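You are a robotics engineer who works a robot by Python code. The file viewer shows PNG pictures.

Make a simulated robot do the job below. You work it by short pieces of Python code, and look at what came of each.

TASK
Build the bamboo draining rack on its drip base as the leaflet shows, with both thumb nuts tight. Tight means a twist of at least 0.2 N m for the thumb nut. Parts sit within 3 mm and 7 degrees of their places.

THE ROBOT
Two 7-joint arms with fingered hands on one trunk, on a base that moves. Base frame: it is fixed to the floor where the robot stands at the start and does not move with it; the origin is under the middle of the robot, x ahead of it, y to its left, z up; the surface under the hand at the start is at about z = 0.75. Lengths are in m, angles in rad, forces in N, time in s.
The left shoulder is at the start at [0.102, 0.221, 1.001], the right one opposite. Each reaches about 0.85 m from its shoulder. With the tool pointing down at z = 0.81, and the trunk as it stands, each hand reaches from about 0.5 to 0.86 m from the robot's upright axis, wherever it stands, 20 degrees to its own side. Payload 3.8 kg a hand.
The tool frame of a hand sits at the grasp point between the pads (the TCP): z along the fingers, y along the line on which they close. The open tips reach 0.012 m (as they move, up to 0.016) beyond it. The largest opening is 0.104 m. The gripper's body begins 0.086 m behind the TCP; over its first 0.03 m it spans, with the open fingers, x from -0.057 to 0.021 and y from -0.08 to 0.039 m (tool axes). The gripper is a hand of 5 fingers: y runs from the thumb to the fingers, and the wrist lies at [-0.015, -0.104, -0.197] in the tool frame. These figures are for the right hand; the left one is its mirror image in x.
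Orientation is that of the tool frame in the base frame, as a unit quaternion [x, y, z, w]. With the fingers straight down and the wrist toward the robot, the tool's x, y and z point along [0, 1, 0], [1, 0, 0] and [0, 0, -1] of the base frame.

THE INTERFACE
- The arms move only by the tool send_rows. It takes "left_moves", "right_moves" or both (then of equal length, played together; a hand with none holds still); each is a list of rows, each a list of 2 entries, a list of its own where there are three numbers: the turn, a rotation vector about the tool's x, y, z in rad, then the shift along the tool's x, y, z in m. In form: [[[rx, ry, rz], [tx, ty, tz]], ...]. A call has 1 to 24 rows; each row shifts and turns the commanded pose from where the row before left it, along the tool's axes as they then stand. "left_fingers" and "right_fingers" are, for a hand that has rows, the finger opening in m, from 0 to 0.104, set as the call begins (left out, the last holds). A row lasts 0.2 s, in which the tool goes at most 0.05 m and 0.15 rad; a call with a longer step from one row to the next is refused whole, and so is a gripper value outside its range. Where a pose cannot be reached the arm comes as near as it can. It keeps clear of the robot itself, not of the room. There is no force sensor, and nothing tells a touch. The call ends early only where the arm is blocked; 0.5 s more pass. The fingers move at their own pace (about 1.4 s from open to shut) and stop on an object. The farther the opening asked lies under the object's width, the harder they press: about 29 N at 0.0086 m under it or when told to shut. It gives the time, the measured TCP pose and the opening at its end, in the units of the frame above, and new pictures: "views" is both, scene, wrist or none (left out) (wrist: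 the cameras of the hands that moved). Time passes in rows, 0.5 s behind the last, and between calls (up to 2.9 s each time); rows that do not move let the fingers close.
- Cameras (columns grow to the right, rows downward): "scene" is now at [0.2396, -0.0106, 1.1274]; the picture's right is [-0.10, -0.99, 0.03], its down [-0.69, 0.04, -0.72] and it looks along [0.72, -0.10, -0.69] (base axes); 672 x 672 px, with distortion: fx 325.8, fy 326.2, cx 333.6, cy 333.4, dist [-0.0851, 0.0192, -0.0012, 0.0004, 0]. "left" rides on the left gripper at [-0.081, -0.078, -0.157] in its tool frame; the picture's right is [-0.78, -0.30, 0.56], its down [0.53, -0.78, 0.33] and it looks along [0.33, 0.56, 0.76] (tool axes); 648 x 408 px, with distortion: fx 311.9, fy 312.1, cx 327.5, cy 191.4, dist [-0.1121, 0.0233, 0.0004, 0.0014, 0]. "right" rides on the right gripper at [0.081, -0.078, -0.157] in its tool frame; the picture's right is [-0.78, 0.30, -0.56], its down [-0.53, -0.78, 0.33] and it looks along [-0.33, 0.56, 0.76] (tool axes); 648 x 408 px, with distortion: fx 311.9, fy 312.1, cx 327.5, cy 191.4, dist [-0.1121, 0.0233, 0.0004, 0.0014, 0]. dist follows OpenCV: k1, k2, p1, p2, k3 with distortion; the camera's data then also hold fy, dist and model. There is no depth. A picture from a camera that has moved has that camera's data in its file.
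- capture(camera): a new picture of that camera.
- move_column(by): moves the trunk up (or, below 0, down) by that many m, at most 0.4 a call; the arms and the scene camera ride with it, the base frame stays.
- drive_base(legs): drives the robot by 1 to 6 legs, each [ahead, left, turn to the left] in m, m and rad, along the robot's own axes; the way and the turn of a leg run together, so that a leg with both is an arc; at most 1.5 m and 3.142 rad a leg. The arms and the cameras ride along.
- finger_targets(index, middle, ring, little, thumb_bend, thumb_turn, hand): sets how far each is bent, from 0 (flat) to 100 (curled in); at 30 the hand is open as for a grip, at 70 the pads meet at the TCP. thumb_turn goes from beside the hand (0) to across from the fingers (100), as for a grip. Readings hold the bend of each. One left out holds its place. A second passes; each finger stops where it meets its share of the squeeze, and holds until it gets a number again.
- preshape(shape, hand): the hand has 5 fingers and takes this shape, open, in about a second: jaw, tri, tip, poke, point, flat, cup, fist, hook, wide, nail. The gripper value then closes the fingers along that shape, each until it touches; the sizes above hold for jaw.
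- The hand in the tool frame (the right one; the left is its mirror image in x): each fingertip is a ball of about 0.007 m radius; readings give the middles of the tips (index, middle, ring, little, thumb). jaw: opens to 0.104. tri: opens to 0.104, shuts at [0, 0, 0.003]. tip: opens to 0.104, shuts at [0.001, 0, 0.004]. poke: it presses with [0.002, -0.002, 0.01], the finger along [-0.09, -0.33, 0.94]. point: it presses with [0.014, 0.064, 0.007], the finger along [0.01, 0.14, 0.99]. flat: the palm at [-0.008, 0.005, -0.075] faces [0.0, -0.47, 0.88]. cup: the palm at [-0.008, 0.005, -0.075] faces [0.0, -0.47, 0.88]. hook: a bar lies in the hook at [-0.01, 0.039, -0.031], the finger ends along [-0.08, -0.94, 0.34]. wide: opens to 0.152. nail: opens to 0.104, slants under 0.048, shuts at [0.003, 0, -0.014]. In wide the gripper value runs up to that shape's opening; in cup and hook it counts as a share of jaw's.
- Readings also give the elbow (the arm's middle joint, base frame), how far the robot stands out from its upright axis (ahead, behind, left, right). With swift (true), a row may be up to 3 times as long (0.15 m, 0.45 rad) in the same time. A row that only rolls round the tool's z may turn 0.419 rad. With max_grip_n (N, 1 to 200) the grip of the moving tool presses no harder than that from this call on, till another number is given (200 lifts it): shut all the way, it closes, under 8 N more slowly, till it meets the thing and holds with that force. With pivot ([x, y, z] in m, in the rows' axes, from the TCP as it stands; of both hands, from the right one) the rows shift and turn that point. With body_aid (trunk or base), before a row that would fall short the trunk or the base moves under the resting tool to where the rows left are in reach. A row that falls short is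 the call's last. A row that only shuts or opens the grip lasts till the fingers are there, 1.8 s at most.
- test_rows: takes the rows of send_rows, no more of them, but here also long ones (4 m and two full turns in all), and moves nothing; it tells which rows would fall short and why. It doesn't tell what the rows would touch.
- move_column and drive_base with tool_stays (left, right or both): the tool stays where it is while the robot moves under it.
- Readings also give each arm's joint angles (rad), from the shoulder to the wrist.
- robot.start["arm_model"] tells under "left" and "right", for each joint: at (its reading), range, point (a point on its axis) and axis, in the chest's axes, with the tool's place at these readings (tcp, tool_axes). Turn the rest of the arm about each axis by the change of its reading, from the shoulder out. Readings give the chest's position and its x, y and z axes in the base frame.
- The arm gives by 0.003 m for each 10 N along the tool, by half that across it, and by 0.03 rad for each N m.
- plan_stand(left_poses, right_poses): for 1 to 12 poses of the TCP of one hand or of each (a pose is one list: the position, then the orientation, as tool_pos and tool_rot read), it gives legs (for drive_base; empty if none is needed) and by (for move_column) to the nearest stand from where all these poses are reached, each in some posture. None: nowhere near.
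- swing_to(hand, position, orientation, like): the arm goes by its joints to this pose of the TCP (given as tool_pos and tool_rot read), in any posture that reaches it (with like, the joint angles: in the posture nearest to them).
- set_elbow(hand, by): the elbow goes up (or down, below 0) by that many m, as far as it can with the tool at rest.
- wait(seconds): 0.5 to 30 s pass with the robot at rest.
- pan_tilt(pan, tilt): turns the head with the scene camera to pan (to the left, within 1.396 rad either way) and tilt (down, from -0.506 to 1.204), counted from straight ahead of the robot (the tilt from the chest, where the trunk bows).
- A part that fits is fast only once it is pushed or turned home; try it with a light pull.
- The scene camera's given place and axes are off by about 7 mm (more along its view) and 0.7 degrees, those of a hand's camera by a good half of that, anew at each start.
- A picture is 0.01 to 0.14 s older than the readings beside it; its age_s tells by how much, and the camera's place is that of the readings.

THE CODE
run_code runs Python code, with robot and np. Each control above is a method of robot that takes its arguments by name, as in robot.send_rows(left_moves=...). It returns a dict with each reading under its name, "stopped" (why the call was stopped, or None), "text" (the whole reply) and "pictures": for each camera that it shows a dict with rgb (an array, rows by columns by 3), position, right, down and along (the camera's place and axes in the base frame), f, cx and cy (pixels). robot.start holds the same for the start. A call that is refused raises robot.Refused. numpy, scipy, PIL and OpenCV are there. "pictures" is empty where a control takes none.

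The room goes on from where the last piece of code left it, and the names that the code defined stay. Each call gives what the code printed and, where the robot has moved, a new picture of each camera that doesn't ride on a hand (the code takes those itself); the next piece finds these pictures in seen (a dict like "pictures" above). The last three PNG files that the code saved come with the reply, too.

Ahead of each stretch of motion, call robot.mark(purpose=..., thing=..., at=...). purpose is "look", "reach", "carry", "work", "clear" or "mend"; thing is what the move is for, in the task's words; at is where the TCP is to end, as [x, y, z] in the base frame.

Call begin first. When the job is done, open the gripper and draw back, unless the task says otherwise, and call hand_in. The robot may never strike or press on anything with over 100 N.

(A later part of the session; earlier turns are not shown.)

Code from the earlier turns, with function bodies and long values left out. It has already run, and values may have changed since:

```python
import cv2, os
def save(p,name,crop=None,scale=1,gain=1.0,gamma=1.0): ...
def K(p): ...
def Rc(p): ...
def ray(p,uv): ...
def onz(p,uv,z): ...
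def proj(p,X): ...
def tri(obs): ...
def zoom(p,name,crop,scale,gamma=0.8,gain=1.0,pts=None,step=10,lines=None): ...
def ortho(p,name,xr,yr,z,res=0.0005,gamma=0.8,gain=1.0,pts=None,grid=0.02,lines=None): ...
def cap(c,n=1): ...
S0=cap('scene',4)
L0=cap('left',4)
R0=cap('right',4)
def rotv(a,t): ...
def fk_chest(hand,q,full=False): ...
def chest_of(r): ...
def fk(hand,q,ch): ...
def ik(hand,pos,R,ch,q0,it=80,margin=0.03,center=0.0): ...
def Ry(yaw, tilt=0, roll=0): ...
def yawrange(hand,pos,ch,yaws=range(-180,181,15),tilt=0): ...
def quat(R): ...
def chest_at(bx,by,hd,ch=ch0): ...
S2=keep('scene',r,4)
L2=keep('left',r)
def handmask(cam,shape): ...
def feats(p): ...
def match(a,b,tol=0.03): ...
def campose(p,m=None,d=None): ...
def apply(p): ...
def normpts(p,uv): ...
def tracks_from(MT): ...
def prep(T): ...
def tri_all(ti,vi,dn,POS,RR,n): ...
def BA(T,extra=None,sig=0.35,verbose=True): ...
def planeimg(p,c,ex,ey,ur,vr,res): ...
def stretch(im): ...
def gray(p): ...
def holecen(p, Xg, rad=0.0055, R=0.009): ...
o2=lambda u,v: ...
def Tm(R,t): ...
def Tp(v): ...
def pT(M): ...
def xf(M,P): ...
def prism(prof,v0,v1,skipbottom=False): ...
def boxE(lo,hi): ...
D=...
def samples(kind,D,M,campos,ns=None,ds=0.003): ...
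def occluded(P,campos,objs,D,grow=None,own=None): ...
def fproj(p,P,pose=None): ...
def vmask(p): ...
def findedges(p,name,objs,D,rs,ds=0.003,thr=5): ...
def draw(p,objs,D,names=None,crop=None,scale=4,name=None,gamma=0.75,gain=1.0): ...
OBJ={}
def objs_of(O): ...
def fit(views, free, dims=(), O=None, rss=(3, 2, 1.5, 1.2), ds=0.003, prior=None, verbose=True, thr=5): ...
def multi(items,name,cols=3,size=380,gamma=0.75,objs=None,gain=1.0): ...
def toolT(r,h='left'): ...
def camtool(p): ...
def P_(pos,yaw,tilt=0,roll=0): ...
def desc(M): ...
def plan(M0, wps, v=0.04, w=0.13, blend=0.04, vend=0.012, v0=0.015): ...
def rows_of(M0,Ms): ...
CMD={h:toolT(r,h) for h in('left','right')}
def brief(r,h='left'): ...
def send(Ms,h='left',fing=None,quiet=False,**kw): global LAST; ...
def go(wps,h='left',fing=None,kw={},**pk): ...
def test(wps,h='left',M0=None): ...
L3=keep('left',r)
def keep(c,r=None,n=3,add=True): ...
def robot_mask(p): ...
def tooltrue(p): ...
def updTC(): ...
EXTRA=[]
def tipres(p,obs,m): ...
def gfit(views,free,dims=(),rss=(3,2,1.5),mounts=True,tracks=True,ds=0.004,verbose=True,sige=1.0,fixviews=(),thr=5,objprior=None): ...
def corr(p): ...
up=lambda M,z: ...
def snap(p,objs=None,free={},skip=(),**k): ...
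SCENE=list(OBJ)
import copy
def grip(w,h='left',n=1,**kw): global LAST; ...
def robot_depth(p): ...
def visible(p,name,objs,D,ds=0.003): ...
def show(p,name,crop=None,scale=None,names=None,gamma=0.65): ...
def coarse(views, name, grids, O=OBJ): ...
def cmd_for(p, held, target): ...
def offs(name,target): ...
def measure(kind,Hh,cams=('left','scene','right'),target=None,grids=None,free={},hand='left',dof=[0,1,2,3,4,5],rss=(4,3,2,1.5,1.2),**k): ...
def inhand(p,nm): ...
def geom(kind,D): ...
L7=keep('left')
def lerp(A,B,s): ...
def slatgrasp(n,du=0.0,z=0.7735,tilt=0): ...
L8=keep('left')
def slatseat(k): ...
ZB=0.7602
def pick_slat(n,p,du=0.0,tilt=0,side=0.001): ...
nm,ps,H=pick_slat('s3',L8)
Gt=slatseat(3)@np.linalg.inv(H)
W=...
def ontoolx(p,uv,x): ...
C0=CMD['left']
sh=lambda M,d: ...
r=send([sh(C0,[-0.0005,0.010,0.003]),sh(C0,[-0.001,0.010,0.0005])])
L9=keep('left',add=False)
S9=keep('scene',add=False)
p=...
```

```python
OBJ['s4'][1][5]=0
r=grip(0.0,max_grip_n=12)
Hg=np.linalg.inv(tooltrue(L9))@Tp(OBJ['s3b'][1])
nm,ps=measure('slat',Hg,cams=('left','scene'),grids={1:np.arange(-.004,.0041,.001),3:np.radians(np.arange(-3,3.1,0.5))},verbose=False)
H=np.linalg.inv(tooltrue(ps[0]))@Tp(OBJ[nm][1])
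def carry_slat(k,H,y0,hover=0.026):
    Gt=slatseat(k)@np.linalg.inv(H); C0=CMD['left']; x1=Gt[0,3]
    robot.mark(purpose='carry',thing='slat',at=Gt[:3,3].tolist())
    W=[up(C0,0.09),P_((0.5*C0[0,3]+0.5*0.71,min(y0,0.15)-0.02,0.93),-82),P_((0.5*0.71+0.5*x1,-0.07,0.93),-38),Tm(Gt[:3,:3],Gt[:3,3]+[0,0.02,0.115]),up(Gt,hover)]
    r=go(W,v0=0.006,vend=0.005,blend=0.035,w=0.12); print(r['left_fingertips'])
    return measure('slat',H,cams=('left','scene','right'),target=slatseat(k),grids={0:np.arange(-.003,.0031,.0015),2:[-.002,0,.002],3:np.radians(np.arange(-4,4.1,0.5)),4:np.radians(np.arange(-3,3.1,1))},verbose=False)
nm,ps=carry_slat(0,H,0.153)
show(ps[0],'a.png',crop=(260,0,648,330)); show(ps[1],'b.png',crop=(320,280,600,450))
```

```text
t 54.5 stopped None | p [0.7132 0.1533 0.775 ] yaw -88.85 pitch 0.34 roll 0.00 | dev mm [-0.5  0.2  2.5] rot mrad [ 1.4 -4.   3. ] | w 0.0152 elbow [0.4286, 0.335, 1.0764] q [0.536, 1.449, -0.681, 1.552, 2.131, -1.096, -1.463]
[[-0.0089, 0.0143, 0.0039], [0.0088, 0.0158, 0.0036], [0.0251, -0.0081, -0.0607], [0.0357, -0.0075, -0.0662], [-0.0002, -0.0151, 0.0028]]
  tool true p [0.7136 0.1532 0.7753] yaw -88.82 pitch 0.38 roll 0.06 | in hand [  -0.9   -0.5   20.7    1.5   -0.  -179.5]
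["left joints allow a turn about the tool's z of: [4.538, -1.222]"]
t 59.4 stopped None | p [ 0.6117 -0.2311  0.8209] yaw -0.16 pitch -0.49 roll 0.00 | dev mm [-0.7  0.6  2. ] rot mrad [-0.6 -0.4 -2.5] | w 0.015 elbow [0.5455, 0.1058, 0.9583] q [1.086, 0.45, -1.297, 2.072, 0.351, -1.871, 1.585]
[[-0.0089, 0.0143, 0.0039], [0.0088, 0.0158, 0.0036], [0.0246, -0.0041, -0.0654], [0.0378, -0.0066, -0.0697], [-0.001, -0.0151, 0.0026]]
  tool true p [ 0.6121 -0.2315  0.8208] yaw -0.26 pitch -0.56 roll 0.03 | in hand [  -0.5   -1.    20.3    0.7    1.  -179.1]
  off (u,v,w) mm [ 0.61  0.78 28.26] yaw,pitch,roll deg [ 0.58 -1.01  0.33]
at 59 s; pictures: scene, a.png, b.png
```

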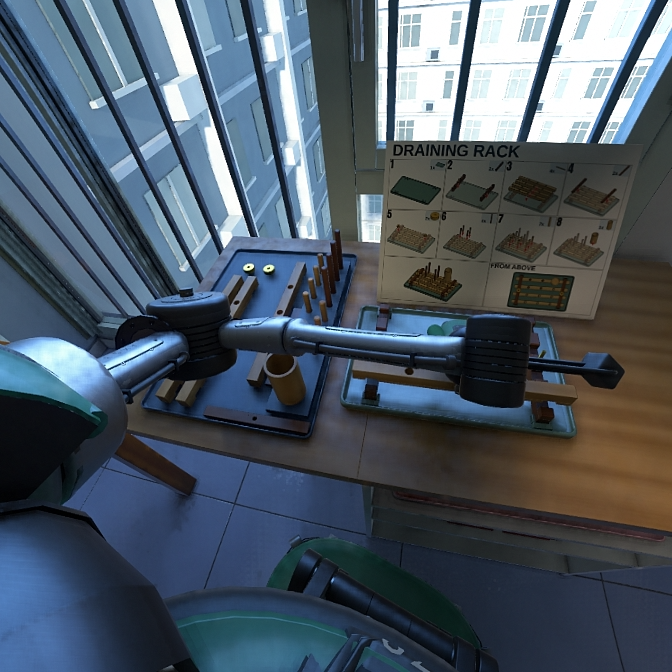

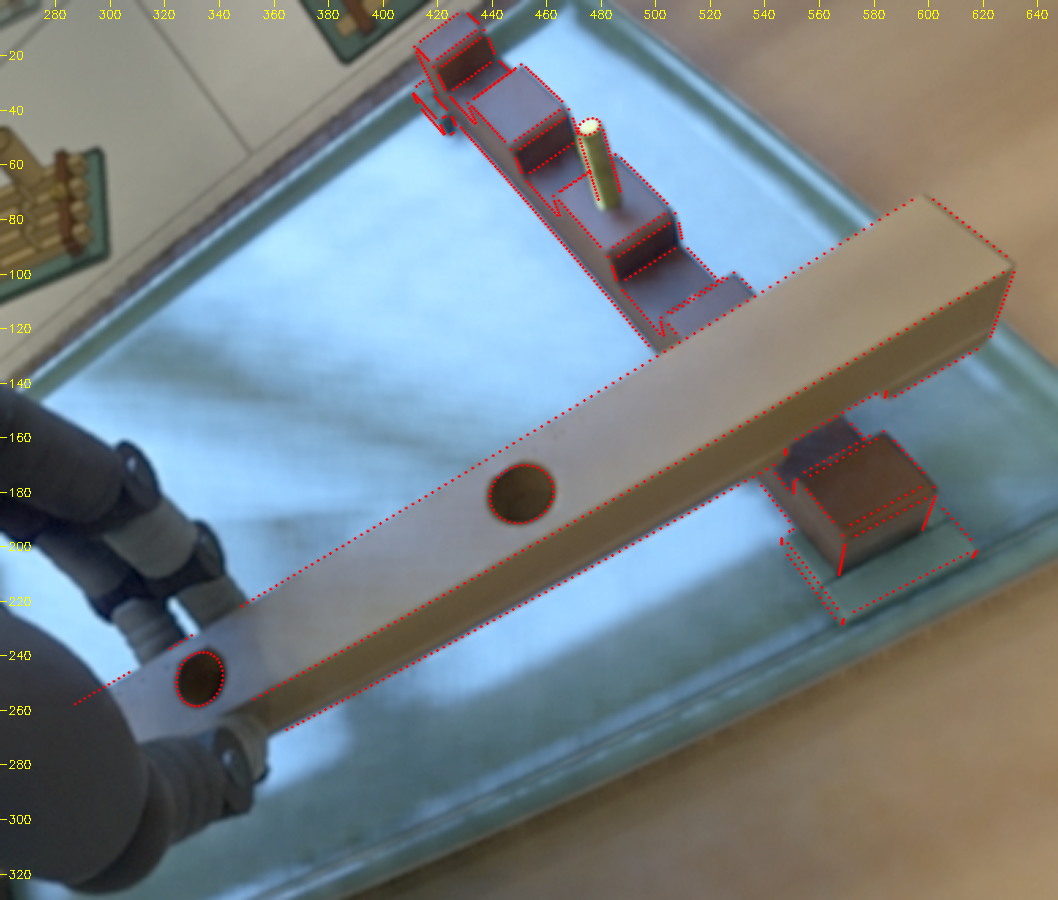

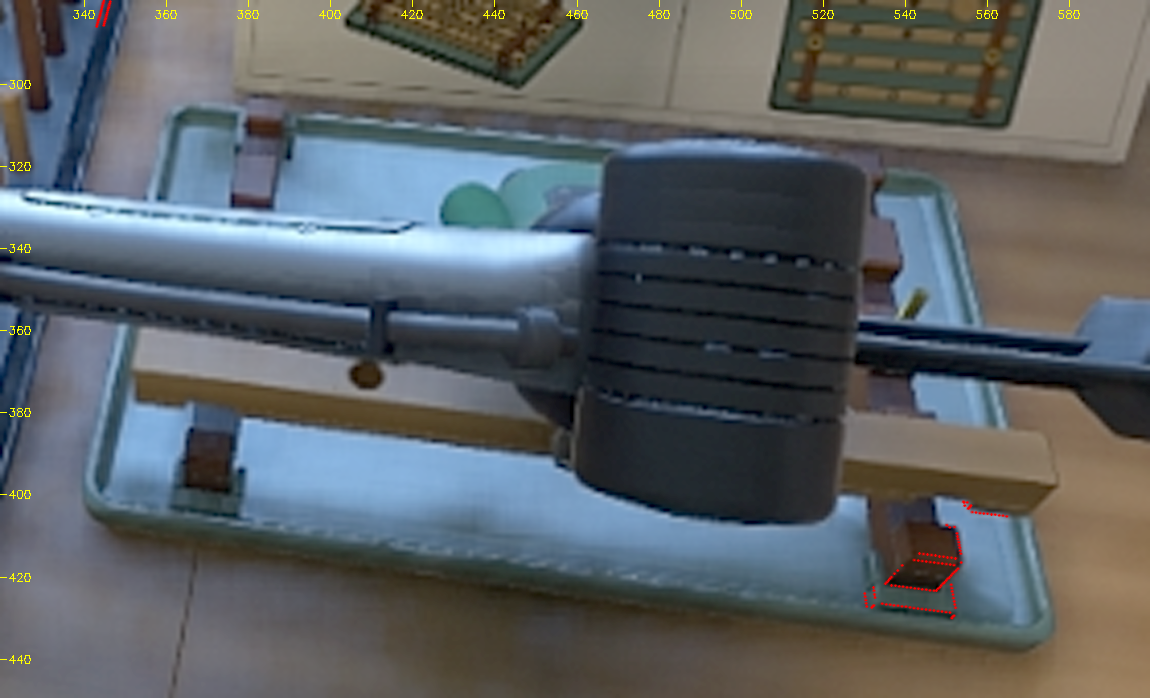

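```python
import inspect
def robot_depth(p):
    h,w=p['rgb'].shape[:2]; m=np.full((h,w),9.,np.float32); r=p['r']; cs=[]
    def capsule(a,b,ra,rb,n=14):
        for s in np.linspace(0,1,n):
            q=a+(b-a)*s; d=q-p['position']; z=d@p['along']
            if z<0.04 or np.linalg.norm(d)/z>2.2: continue
            u=fproj(p,q[None])[0]; rr=ra+(rb-ra)*s; cs.append((z,u,rr*p['f']/z*(np.linalg.norm(d)/z)**0.3))
    for hd in('left','right'):
        M=tooltrue(p) if p['cam']==hd else toolT(r,hd); sx=1 if hd=='left' else -1
        tips=np.array(r[hd+'_fingertips']); W=lambda v:xf(M,np.array(v,float))
        for i in range(4):
            kn=np.array([sx*(-0.011+0.019*i),0.022,-0.078]); t=tips[i]; L=np.linalg.norm(t-kn); mid=kn+(t-kn)*0.55
            out=np.cross(t-kn,[-1,0,0]); out/=np.linalg.norm(out); out=out if out[1]+out[2]>0 else -out
            mid=mid+out*np.sqrt(max(0.046**2-(L/2)**2,0))*0.85
            capsule(W(kn),W(mid),0.013,0.012); capsule(W(mid),W(t),0.012,0.0085); capsule(W(kn),W(t),0.010,0.007)
        t=tips[4]; b=np.array([sx*0.002,-0.045,-0.1]); mid=0.5*(b+t)+np.array([0,-0.008,0])
        capsule(W(b),W(mid),0.024,0.017); capsule(W(mid),W(t),0.014,0.0085)
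        if p['cam']!=hd:
            q=r[hd+'_joint angles']; ch=chest_of(r); PJ=fk_chest(hd,q,True)[2]@ch[1].T+ch[0]
            capsule(W([sx*0.017,0.0,-0.088]),W([sx*0.015,-0.104,-0.197]),0.04,0.04)
            capsule(PJ[5],PJ[6],0.043,0.035); capsule(PJ[5],PJ[3],0.024,0.028,40); capsule(PJ[3],PJ[3],0.062,0.062,1); capsule(PJ[3],PJ[1],0.035,0.05,30)
            capsule(W([-sx*0.081,-0.078,-0.157]),W([-sx*0.081,-0.095,-0.18]),0.025,0.025); capsule(W([-sx*0.081,-0.095,-0.18]),W([0,-0.085,-0.18]),0.012,0.012)
    for z,u,rr in sorted(cs,key=lambda c:-c[0]): cv2.circle(m,(int(u[0]),int(u[1])),int(rr)+1,float(z),-1)
    if p['cam']!='scene':
        poly=np.array([(0,255),(50,255),(140,165),(225,122),(255,125),(262,200),(215,320),(140,408),(0,408)])
        if p['cam']=='right': poly=np.c_[655-poly[:,0],poly[:,1]]
        cv2.fillPoly(m,[poly.astype(np.int32)],0.0)
    return m
def ends(nm,target,L=0.13):
    d=np.linalg.inv(target)@Tp(OBJ[nm][1]); print('  ends mm (-u)',np.round((xf(d,[-L,0,0])-[-L,0,0])*1000,1),'(+u)',np.round((xf(d,[L,0,0])-[L,0,0])*1000,1))
def step_to(nm,ps,target,dz,gain=1.0):
    C,H=cmd_for(ps[0],nm,up(target,dz)); return lerp(up(CMD['left'],C[2,3]-CMD['left'][2,3]),C,gain),H
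seat=slatseat(0)
C,H=step_to(nm,ps,seat,0.016,0.8)
r=go(C,v=0.006,vend=0.003,v0=0.004)
nm,ps=measure('slat',H,cams=('left','scene','right'),target=seat,verbose=False); ends(nm,seat)
show(ps[1],'b.png',crop=(320,280,600,450))
```

```text
["left joints allow a turn about the tool's z of: [4.538, -1.222]"]
t 60.3 stopped None | p [ 0.6118 -0.231   0.8085] yaw -0.16 pitch -0.65 roll -0.49 | dev mm [-1.1  1.   1.9] rot mrad [5.1 1.2 5.5] | w 0.015 elbow [0.5442, 0.1088, 0.9542] q [1.065, 0.459, -1.311, 2.063, 0.326, -1.838, 1.593]
  tool true p [ 0.6126 -0.2316  0.8081] yaw -0.23 pitch -0.56 roll -0.54 | in hand [  -0.3   -0.7   21.2    1.7    0.2 -179.1]
  off (u,v,w) mm [ 0.57 -0.1  14.72] yaw,pitch,roll deg [-0.39  0.35  0.3 ]
  ends mm (-u) [ 0.6  0.8 15.5] (+u) [ 0.6 -1.  13.9]
at 60 s; pictures: scene, b.png
```

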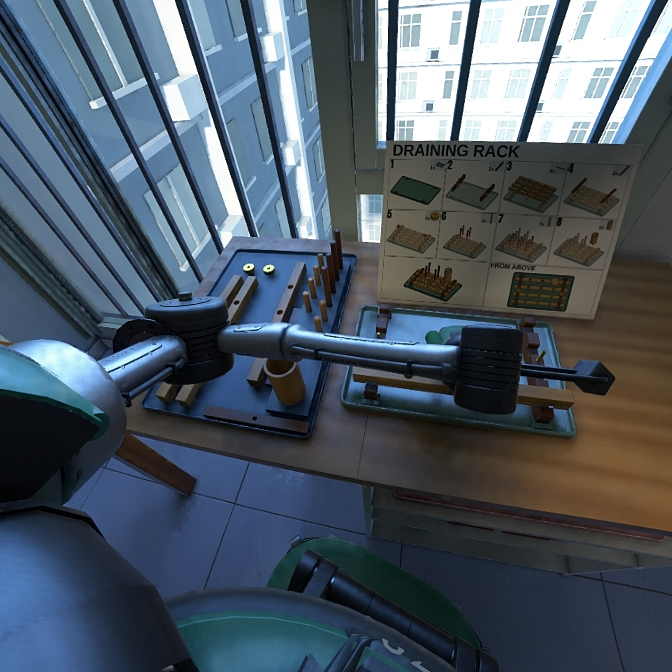

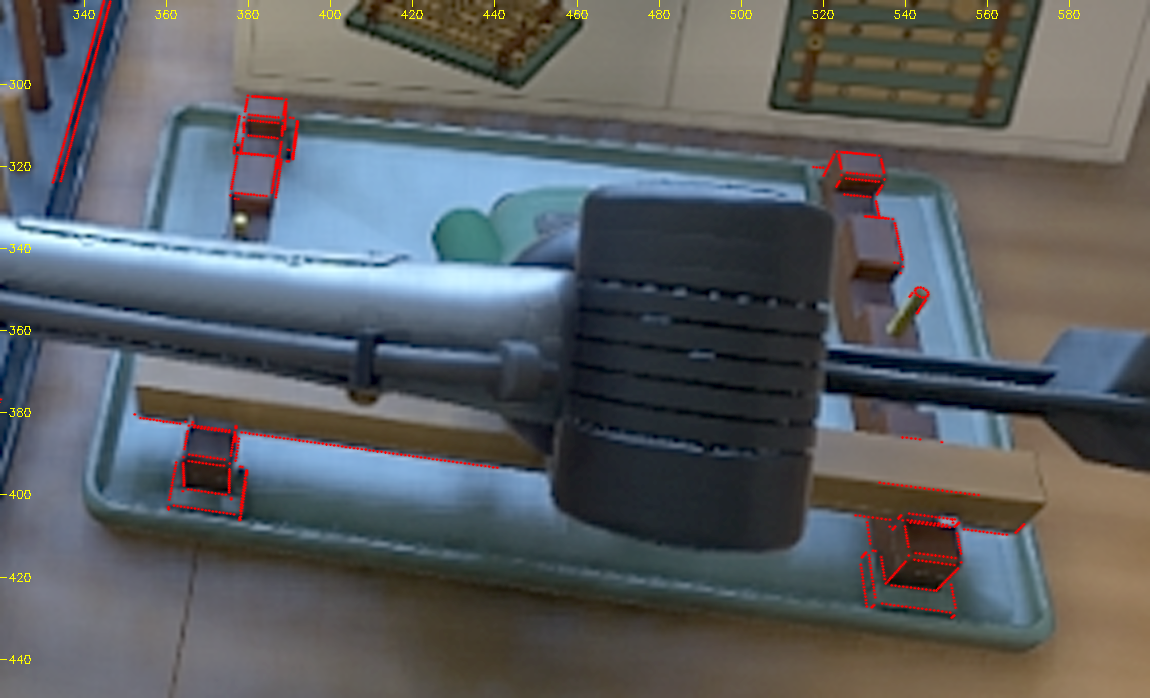

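```python
def lower_slat(nm,ps,seat,gain=0.6):
    C,H=step_to(nm,ps,seat,0,gain)
    r=send([up(C,z) for z in(0.0125,0.0095,0.0065,0.0035,0.0005,-0.0025)]); print(r['left_fingertips'])
    nm,ps=measure('slat',H,cams=('left','scene','right'),target=seat,grids={2:[-.002,0,.002,0.004,0.006],3:np.radians(np.arange(-1.5,1.6,.5)),4:np.radians(np.arange(-3,3.1,.75))},verbose=False); ends(nm,seat)
    return nm,ps,C
nm,ps,C=lower_slat(nm,ps,seat)
show(ps[0],'a.png',crop=(400,0,648,250)); show(ps[1],'b.png',crop=(320,280,600,450))
```

```text
["left joints allow a turn about the tool's z of: [4.538, -1.222]"]
t 61.8 stopped None | p [ 0.6127 -0.2328  0.7923] yaw -0.16 pitch -1.14 roll -0.48 | dev mm [-0.1 -0.4  2.9] rot mrad [ 1.5 -4.   1.5] | w 0.0151 elbow [0.538, 0.1093, 0.9486] q [1.044, 0.457, -1.337, 2.037, 0.288, -1.806, 1.604]
[[-0.0089, 0.0143, 0.0039], [0.0088, 0.0158, 0.0036], [0.0252, -0.0044, -0.0655], [0.0378, -0.0066, -0.0697], [-0.0011, -0.016, 0.003]]
  tool true p [ 0.6131 -0.2324  0.7922] yaw -0.30 pitch -1.27 roll -0.57 | in hand [  -0.    -1.3   20.5    1.2    0.5 -178.4]
  off (u,v,w) mm [ 0.03 -0.18 -0.52] yaw,pitch,roll deg [0.02 0.09 0.32]
  ends mm (-u) [ 0.  -0.2 -0.3] (+u) [ 0.  -0.1 -0.7]
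at 62 s; pictures: scene, a.png, b.png
```

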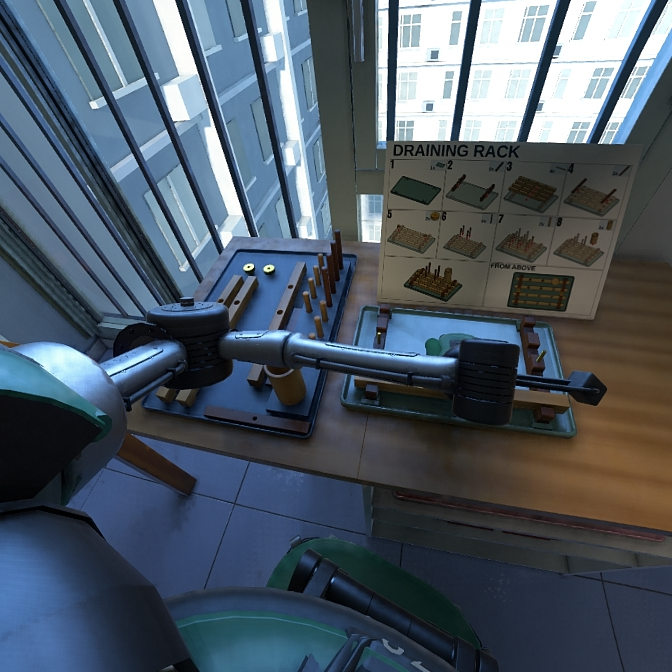

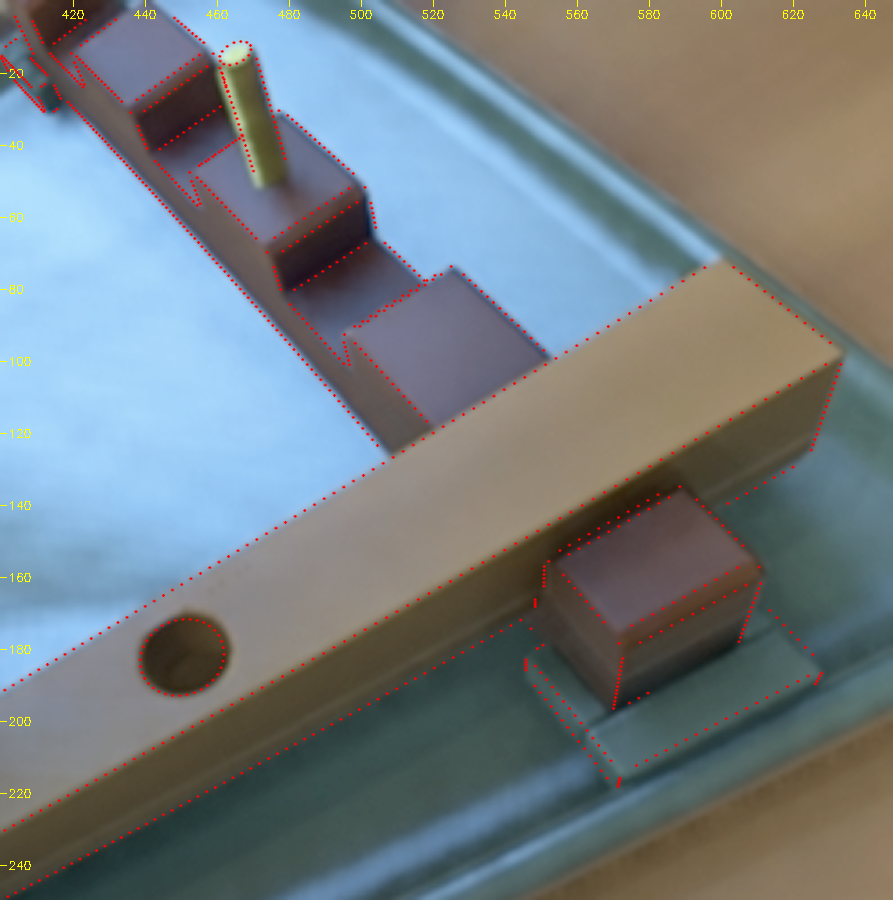

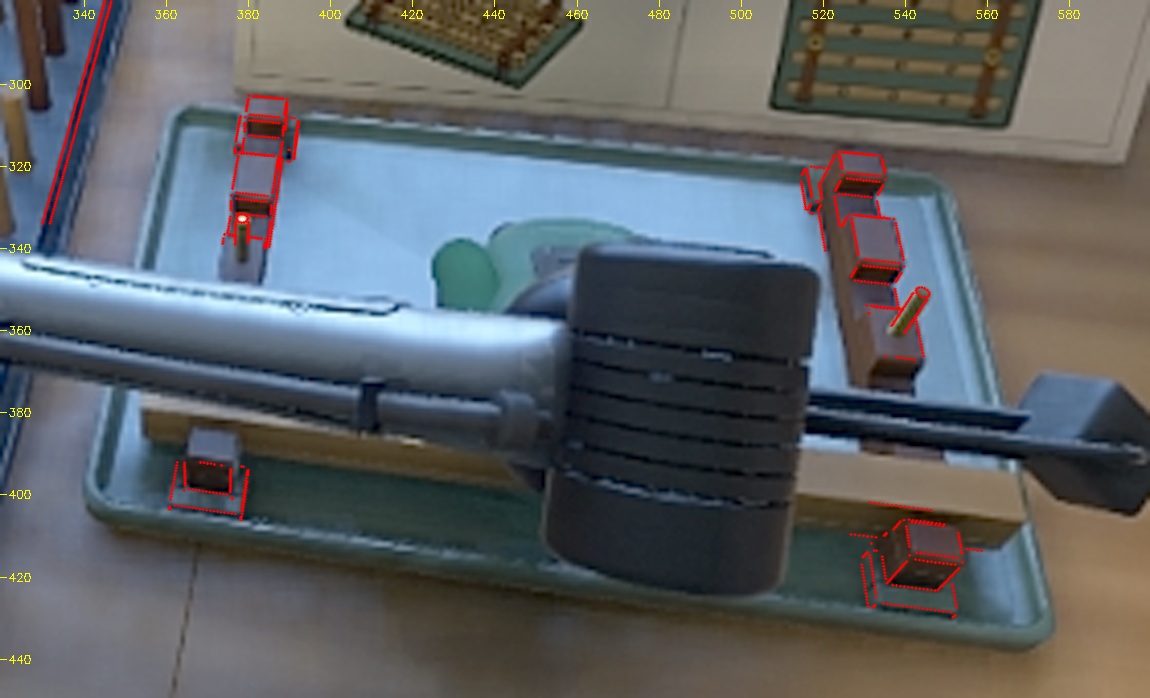

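```python
OBJ['S0']=copy.deepcopy(OBJ[nm]); Cs0=C.copy()
topsS2={'p1':(311.3,334.3),'p2':(316.6,317.3),'p3':(322,301.7),'p4':(305.3,292.6),'p5':(310,278.6),'p6':(315,266),'p7':(319.7,254.3),'q1':(323.7,267.4),'q2':(328.2,254.2),'q3':(332.4,241.5),'q4':(336.8,230.2)}
print(tri([(S2,topsS2['p1']),(L0,(473.3,54))]),tri([(S2,topsS2['p4']),(L0,(411.5,34))]),tri([(S2,topsS2['q1']),(S0,(281.3,225.3))]))
ZK=0.7665
D.update(pS=0.055,pL=0.108,pR=0.0052)
zs=tri([(S2,topsS2['p1']),(L0,(473.3,54))])[0][2]; zl=tri([(S2,topsS2['q1']),(S0,(281.3,225.3))])[0][2]
D.update(pS=zs-ZK,pL=zl-ZK)
for k,uv in topsS2.items():
    x=onz(S2,uv,zs if k[0]=='p' else zl); OBJ[k]=['pS' if k[0]=='p' else 'pL',np.r_[x[:2],ZK,0,0,0]]
PEGS=list(topsS2); SCENE+=PEGS
VP=[S0,S2,L0,R0,L2,L3,L7,L8,L9]
for p in VP: p['objs']=p['objs']+[k for k in PEGS if k not in p['objs']]
gfit(VP,{k:[0,1] for k in PEGS},['pS','pL','pR'],mounts=False,tracks=False,ds=0.003,fixviews=VP,rss=(3,2,1.5))
show(L3,'a.png',crop=(160,0,400,150)); show(L2,'b.png',crop=(290,195,440,350)); show(S2,'c.png',crop=(290,220,360,365))
```

```text
(array([0.6714, 0.008 , 0.8161]), [array([0. , 0.3]), array([-0.3, -0.3])]) (array([0.7727, 0.0448, 0.8146]), [array([0. , 0.3]), array([-0.3, -0.3])]) (array([0.7939, 0.0073, 0.8622]), [array([-0.1, -0.1]), array([0.1, 0.1])])
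p1 [0.6717 0.0089 0.7665] deg [0. 0. 0.] sd [0.1 0.1]
p2 [0.7115 0.0083 0.7665] deg [0. 0. 0.] sd [0.1 0.1]
p3 [0.7516 0.0076 0.7665] deg [0. 0. 0.] sd [0.2 0.1]
p4 [0.7725 0.0454 0.7665] deg [0. 0. 0.] sd [0.2 0.2]
p5 [0.8124 0.0448 0.7665] deg [0. 0. 0.] sd [0.2 0.2]
p6 [0.8522 0.0441 0.7665] deg [0. 0. 0.] sd [0.2 0.2]
p7 [0.8922 0.0436 0.7665] deg [0. 0. 0.] sd [0.1 0.2]
q1 [0.7916 0.007  0.7665] deg [0. 0. 0.] sd [0.1 0.1]
q2 [0.8316 0.0063 0.7665] deg [0. 0. 0.] sd [0.1 0.1]
q3 [0.8719 0.0057 0.7665] deg [0. 0. 0.] sd [0.2 0.1]
q4 [0.912  0.0052 0.7665] deg [0. 0. 0.] sd [0.1 0.1]
{'pS': 0.0499, 'pL': 0.0984, 'pR': 0.0056}
left d [-0.3 -1.1 -0.1  0.5 -0.6  0.5]
left d [-0.4  0.9 -1.2 -0.9 -2.9  2.7]
left d [-0.7  0.6 -0.9 -0.9 -3.8 -0.8]
edges 18957 mad 0.22
at 62 s; pictures: a.png, b.png, c.png
```

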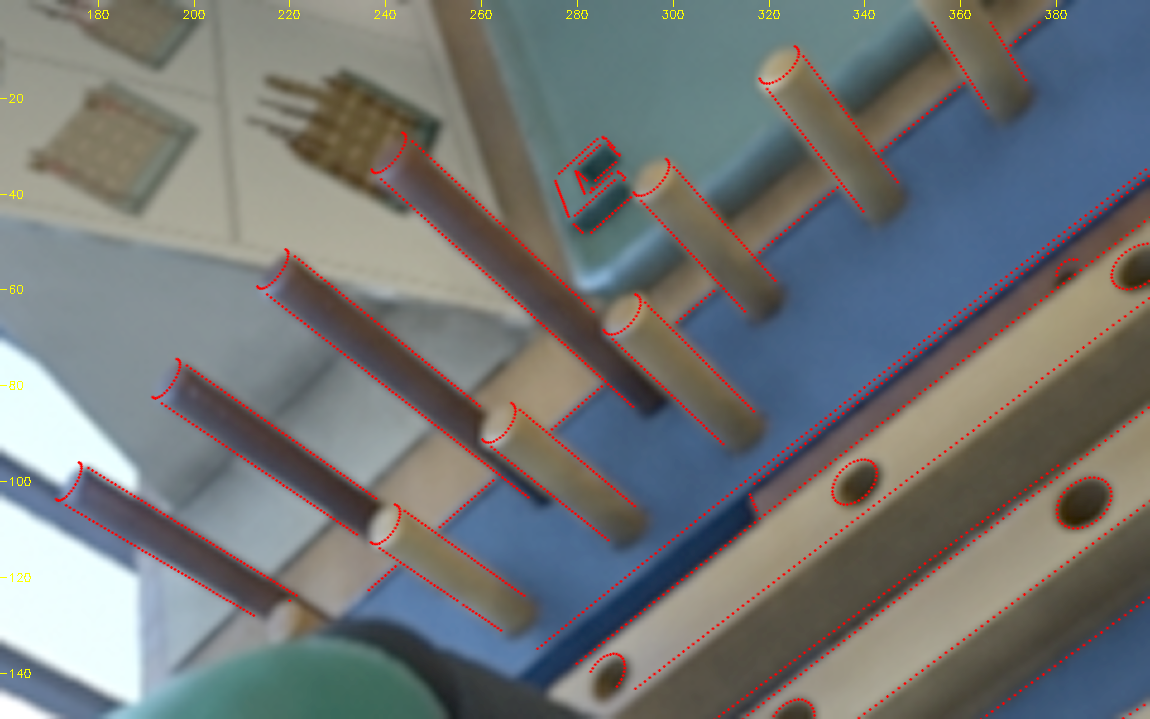

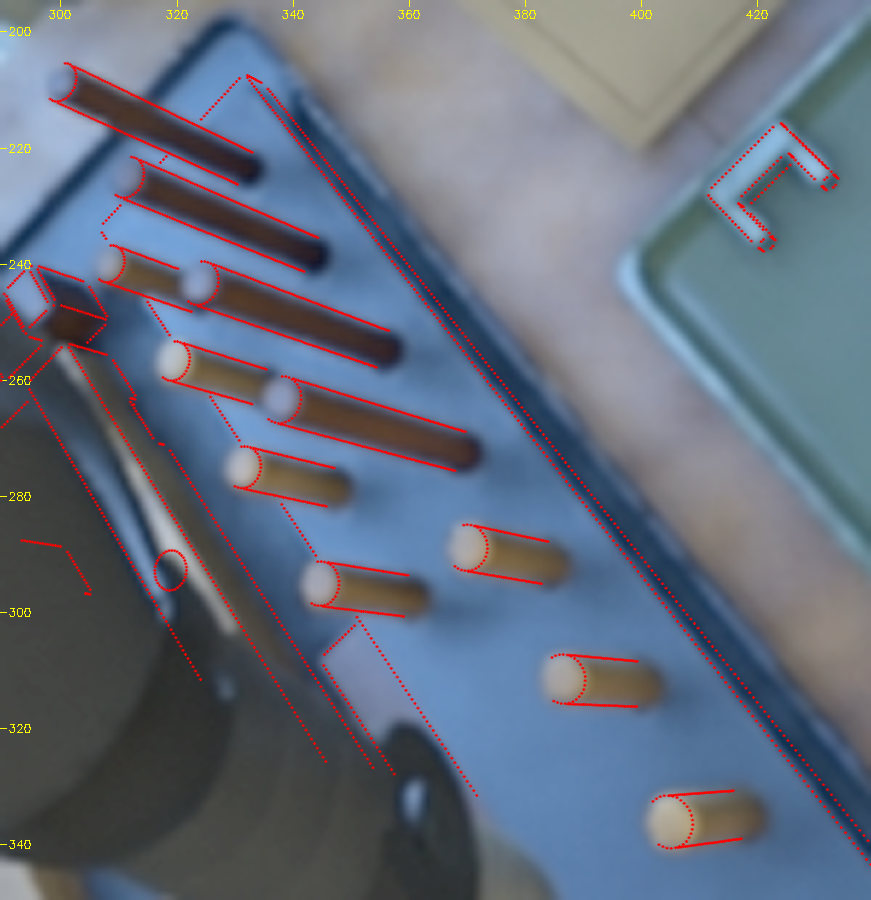

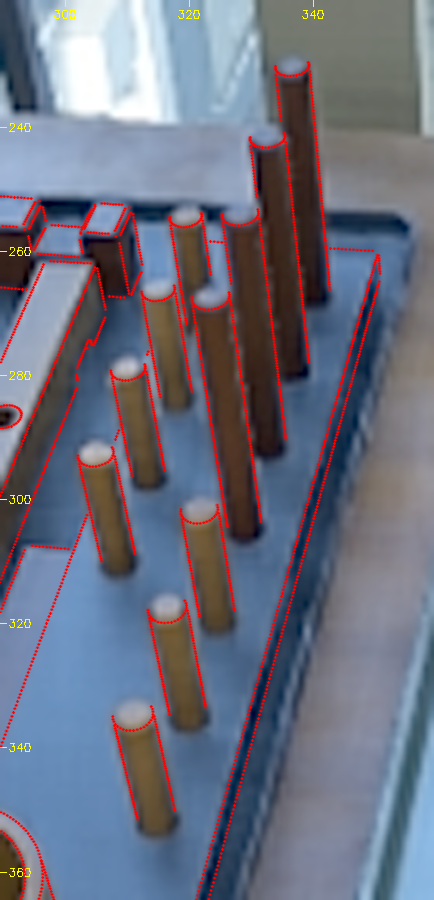

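```python
def release_slat(C,name,nm,w=0.028):
    robot.mark(purpose='work',thing='slat',at=C[:3,3].tolist())
    send([up(C,-0.0055),up(C,-0.0055),up(C,-0.0025)],quiet=True)
    robot.mark(purpose='clear',thing='slat',at=up(C,0.06)[:3,3].tolist())
    grip(w); OBJ[name]=copy.deepcopy(OBJ[nm]); SCENE.append(name)
def goto_slat(n,du=0,tilt=0,free={},fing=None):
    G=slatgrasp(n,du,tilt=tilt); robot.mark(purpose='reach',thing='slat',at=G[:3,3].tolist()); C0=CMD['left']
    r=go([up(C0,0.07),P_((0.6*C0[0,3]+0.4*G[0,3],-0.10,0.915),-35),P_((G[0,3]-0.01,G[1,3]-0.03,0.915),-85,tilt*0.7),up(G,0.075),up(G,0.035)],fing=fing,blend=0.035,v0=0.01,vend=0.006)
    ps=[keep(c,add=False) for c in('left','scene','right')]; EXTRA.extend(ps)
    for p in ps: p['objs']=list(SCENE)
    fr={n:[0,1,3]}; fr.update(free); gfit(ps,fr,mounts=False,tracks=False,ds=0.002,thr=3)
    print(desc(tooltrue(ps[0])),r['left_fingertips']); return ps
release_slat(C,'S0',nm)
ps=goto_slat('s4',-0.008,free={'S0':[0,1,2,3,4,5],'RL':[0,1,3],'RR':[0,1,3]}); offs('S0',slatseat(0)); ends('S0',slatseat(0))
show(ps[0],'a.png'); show(ps[1],'b.png',crop=(320,280,600,450))
```

```text
["left joints allow a turn about the tool's z of: [4.538, -1.222]"]
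t 64.1 stopped None | p [ 0.6139 -0.2323  0.7903] yaw -0.16 pitch -1.05 roll -0.40 | dev mm [1.1 0.1 0.9] rot mrad [ 2.9 -2.6  1.5] | w 0.0266 elbow [0.5355, 0.11, 0.9473] q [1.042, 0.457, -1.337, 2.033, 0.286, -1.803, 1.602]
[[-0.0084, 0.0211, 0.0038], [0.0077, 0.0205, 0.0045], [0.0258, -0.0078, -0.0573], [0.0356, -0.0074, -0.0623], [0.0001, -0.0223, 0.0036]]
["left joints allow a turn about the tool's z of: [2.094, -3.665]"]
t 68.4 stopped None | p [0.7409 0.0992 0.8104] yaw -90.92 pitch -0.12 roll -0.11 | dev mm [-1.9 -0.2  1.9] rot mrad [-2.   2.  -1.2] | w 0.0268 elbow [0.4549, 0.3172, 1.0647] q [0.927, 1.342, -0.923, 1.545, 2.039, -1.183, -1.311]
s4 [0.7507 0.0992 0.7542] deg [-0.88  0.    0.  ] sd [0.1 0.1 0.9]
S0 [ 0.6125 -0.2337  0.7721] deg [88.63  0.   -0.02] sd [0.2 0.2 0.3 1.2 2.2 7.4]
RL [ 0.6872 -0.105   0.7602] deg [-1.15  0.    0.  ] sd [0.1 0.1 2. ]
RR [ 0.6811 -0.3652  0.7602] deg [-1.44  0.    0.  ] sd [0.2 0.2 1.7]
left d [ 0.7  0.1 -1.1  0.3 -1.7  2.1]
scene d [ 0.2  0.  -0.1  0.1 -0.6  0.3]
right d [ 0.4 -0.4  0.2  1.3  0.8  0.5]
edges 7389 mad 0.20
p [0.7411 0.099  0.8113] yaw -90.98 pitch -0.15 roll 0.03 [[-0.0078, 0.021, 0.004], [0.0077, 0.0205, 0.0045], [0.0251, -0.0069, -0.0555], [0.0362, -0.0082, -0.062], [0.0001, -0.0223, 0.0036]]
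  off (u,v,w) mm [-0.26 -0.32 -0.1 ] yaw,pitch,roll deg [-0.03  0.   -0.02]
  ends mm (-u) [-0.3 -0.3 -0.1] (+u) [-0.3 -0.4 -0.1]
at 68 s; pictures: scene, a.png, b.png
```

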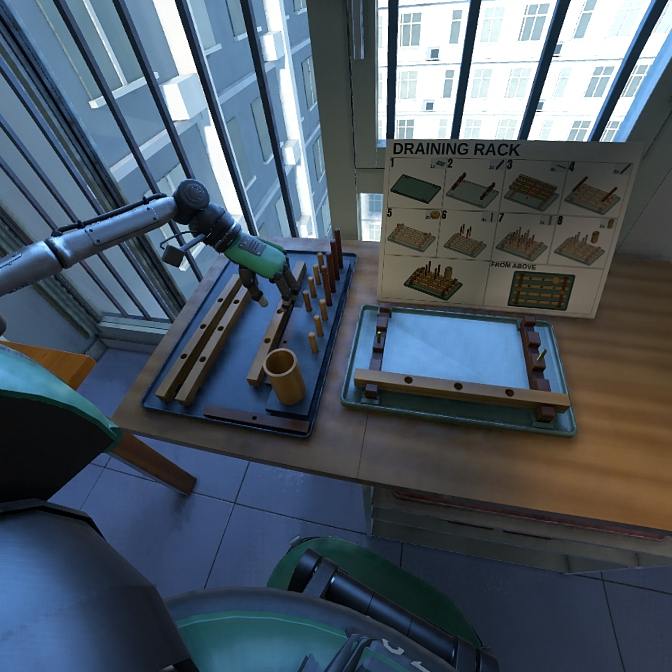

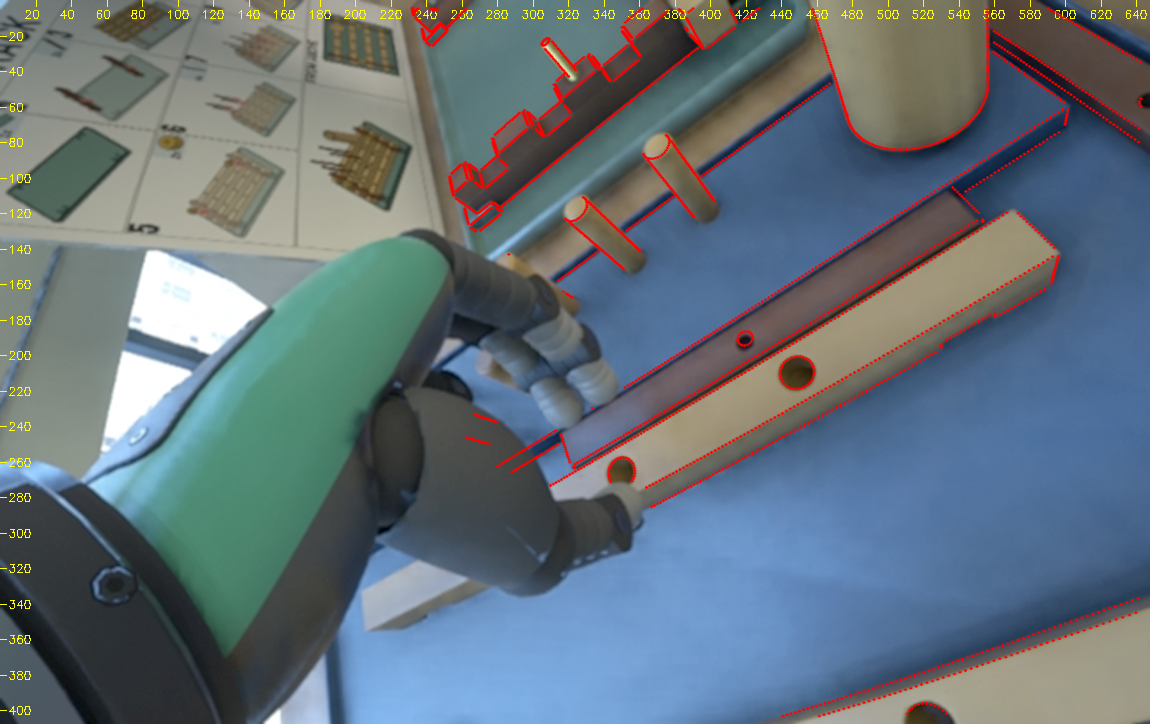

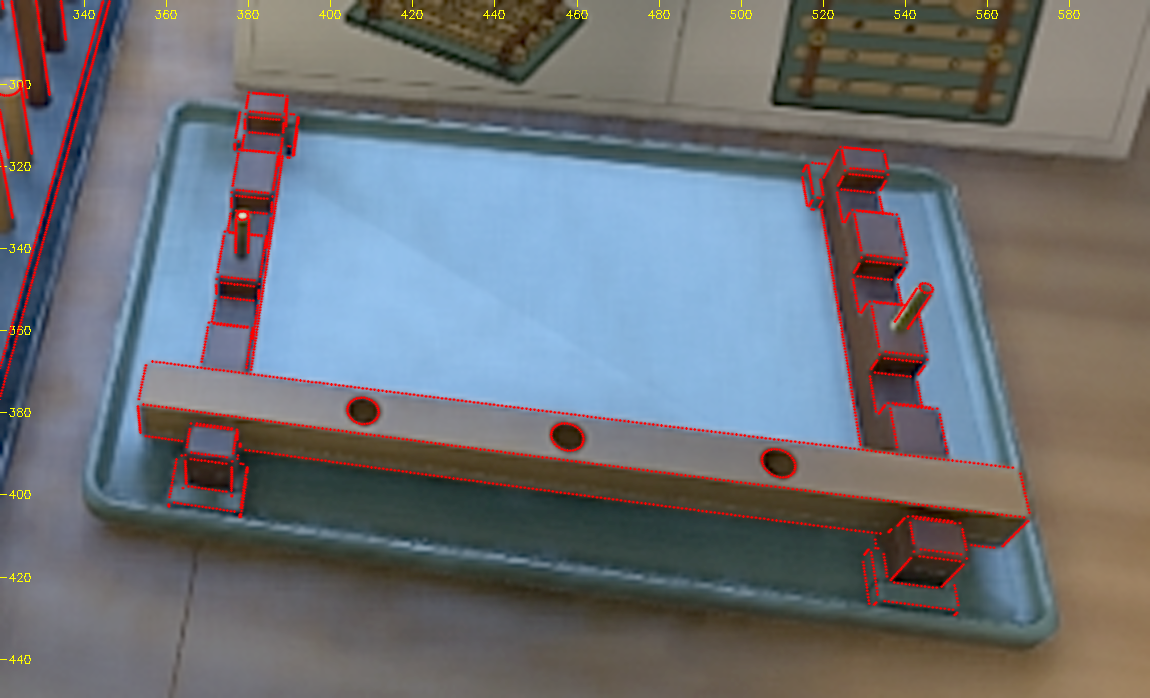

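```python
def pick_slat(n,p,du=0.0,tilt=0,side=0.0,z=0.774,rollgrid=None):
    Gw=slatgrasp(n,du,z=z,tilt=tilt); Gw[:3,3]+=side*Gw[:3,1]; G=corr(p)(Gw)
    go(G,v=0.02,vend=0.005,v0=0.008); grip(0.0,max_grip_n=12); SCENE.remove(n)
    Hg=np.linalg.inv(Gw)@Tp(OBJ[n][1]); g={0:[-.002,0,.002],1:np.arange(-.004,.0041,.001),2:[-.002,0,.002],3:np.radians(np.arange(-3,3.1,0.5))}
    if rollgrid is not None: g[5]=np.radians(rollgrid); g.pop(0)
    nm,ps=measure('slat',Hg,cams=('left','scene'),target=Tp(OBJ[n][1]),grids=g,verbose=False)
    return nm,ps,np.linalg.inv(tooltrue(ps[0]))@Tp(OBJ[nm][1])
nm,ps,H=pick_slat('s4',ps[0],du=-0.008,z=0.7765)
show(ps[0],'a.png',crop=(260,0,648,330))
```

```text
["left joints allow a turn about the tool's z of: [2.094, -0.873]"]
t 69.5 stopped None | p [0.7438 0.099  0.7757] yaw -90.92 pitch -0.12 roll -0.11 | dev mm [-0.7 -0.7  2. ] rot mrad [-4.7  1.6 -3.1] | w 0.0268 elbow [0.4617, 0.3131, 1.0518] q [0.881, 1.295, -0.937, 1.487, 2.026, -1.141, -1.363]
t 70.8 stopped None | p [0.7439 0.0989 0.7757] yaw -90.92 pitch -0.12 roll -0.11 | dev mm [-0.6 -0.8  2. ] rot mrad [-4.7  1.6 -3.1] | w 0.0144 elbow [0.4617, 0.3131, 1.0518] q [0.883, 1.295, -0.937, 1.487, 2.025, -1.141, -1.363]
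[[-0.0084, 0.0148, 0.0044], [0.0078, 0.0146, 0.0033], [0.0251, -0.0062, -0.0588], [0.0358, -0.0076, -0.066], [-0.001, -0.0154, 0.0026]]
  tool true p [0.7435 0.0993 0.7762] yaw -90.92 pitch -0.15 roll -0.16 | in hand [   7.1   -0.5   21.5   -0.5    0.2 -180. ]
  off (u,v,w) mm [-0.19  0.46  0.55] yaw,pitch,roll deg [ 0.45 -0.05 -0.14]
at 71 s; pictures: scene, a.png
```

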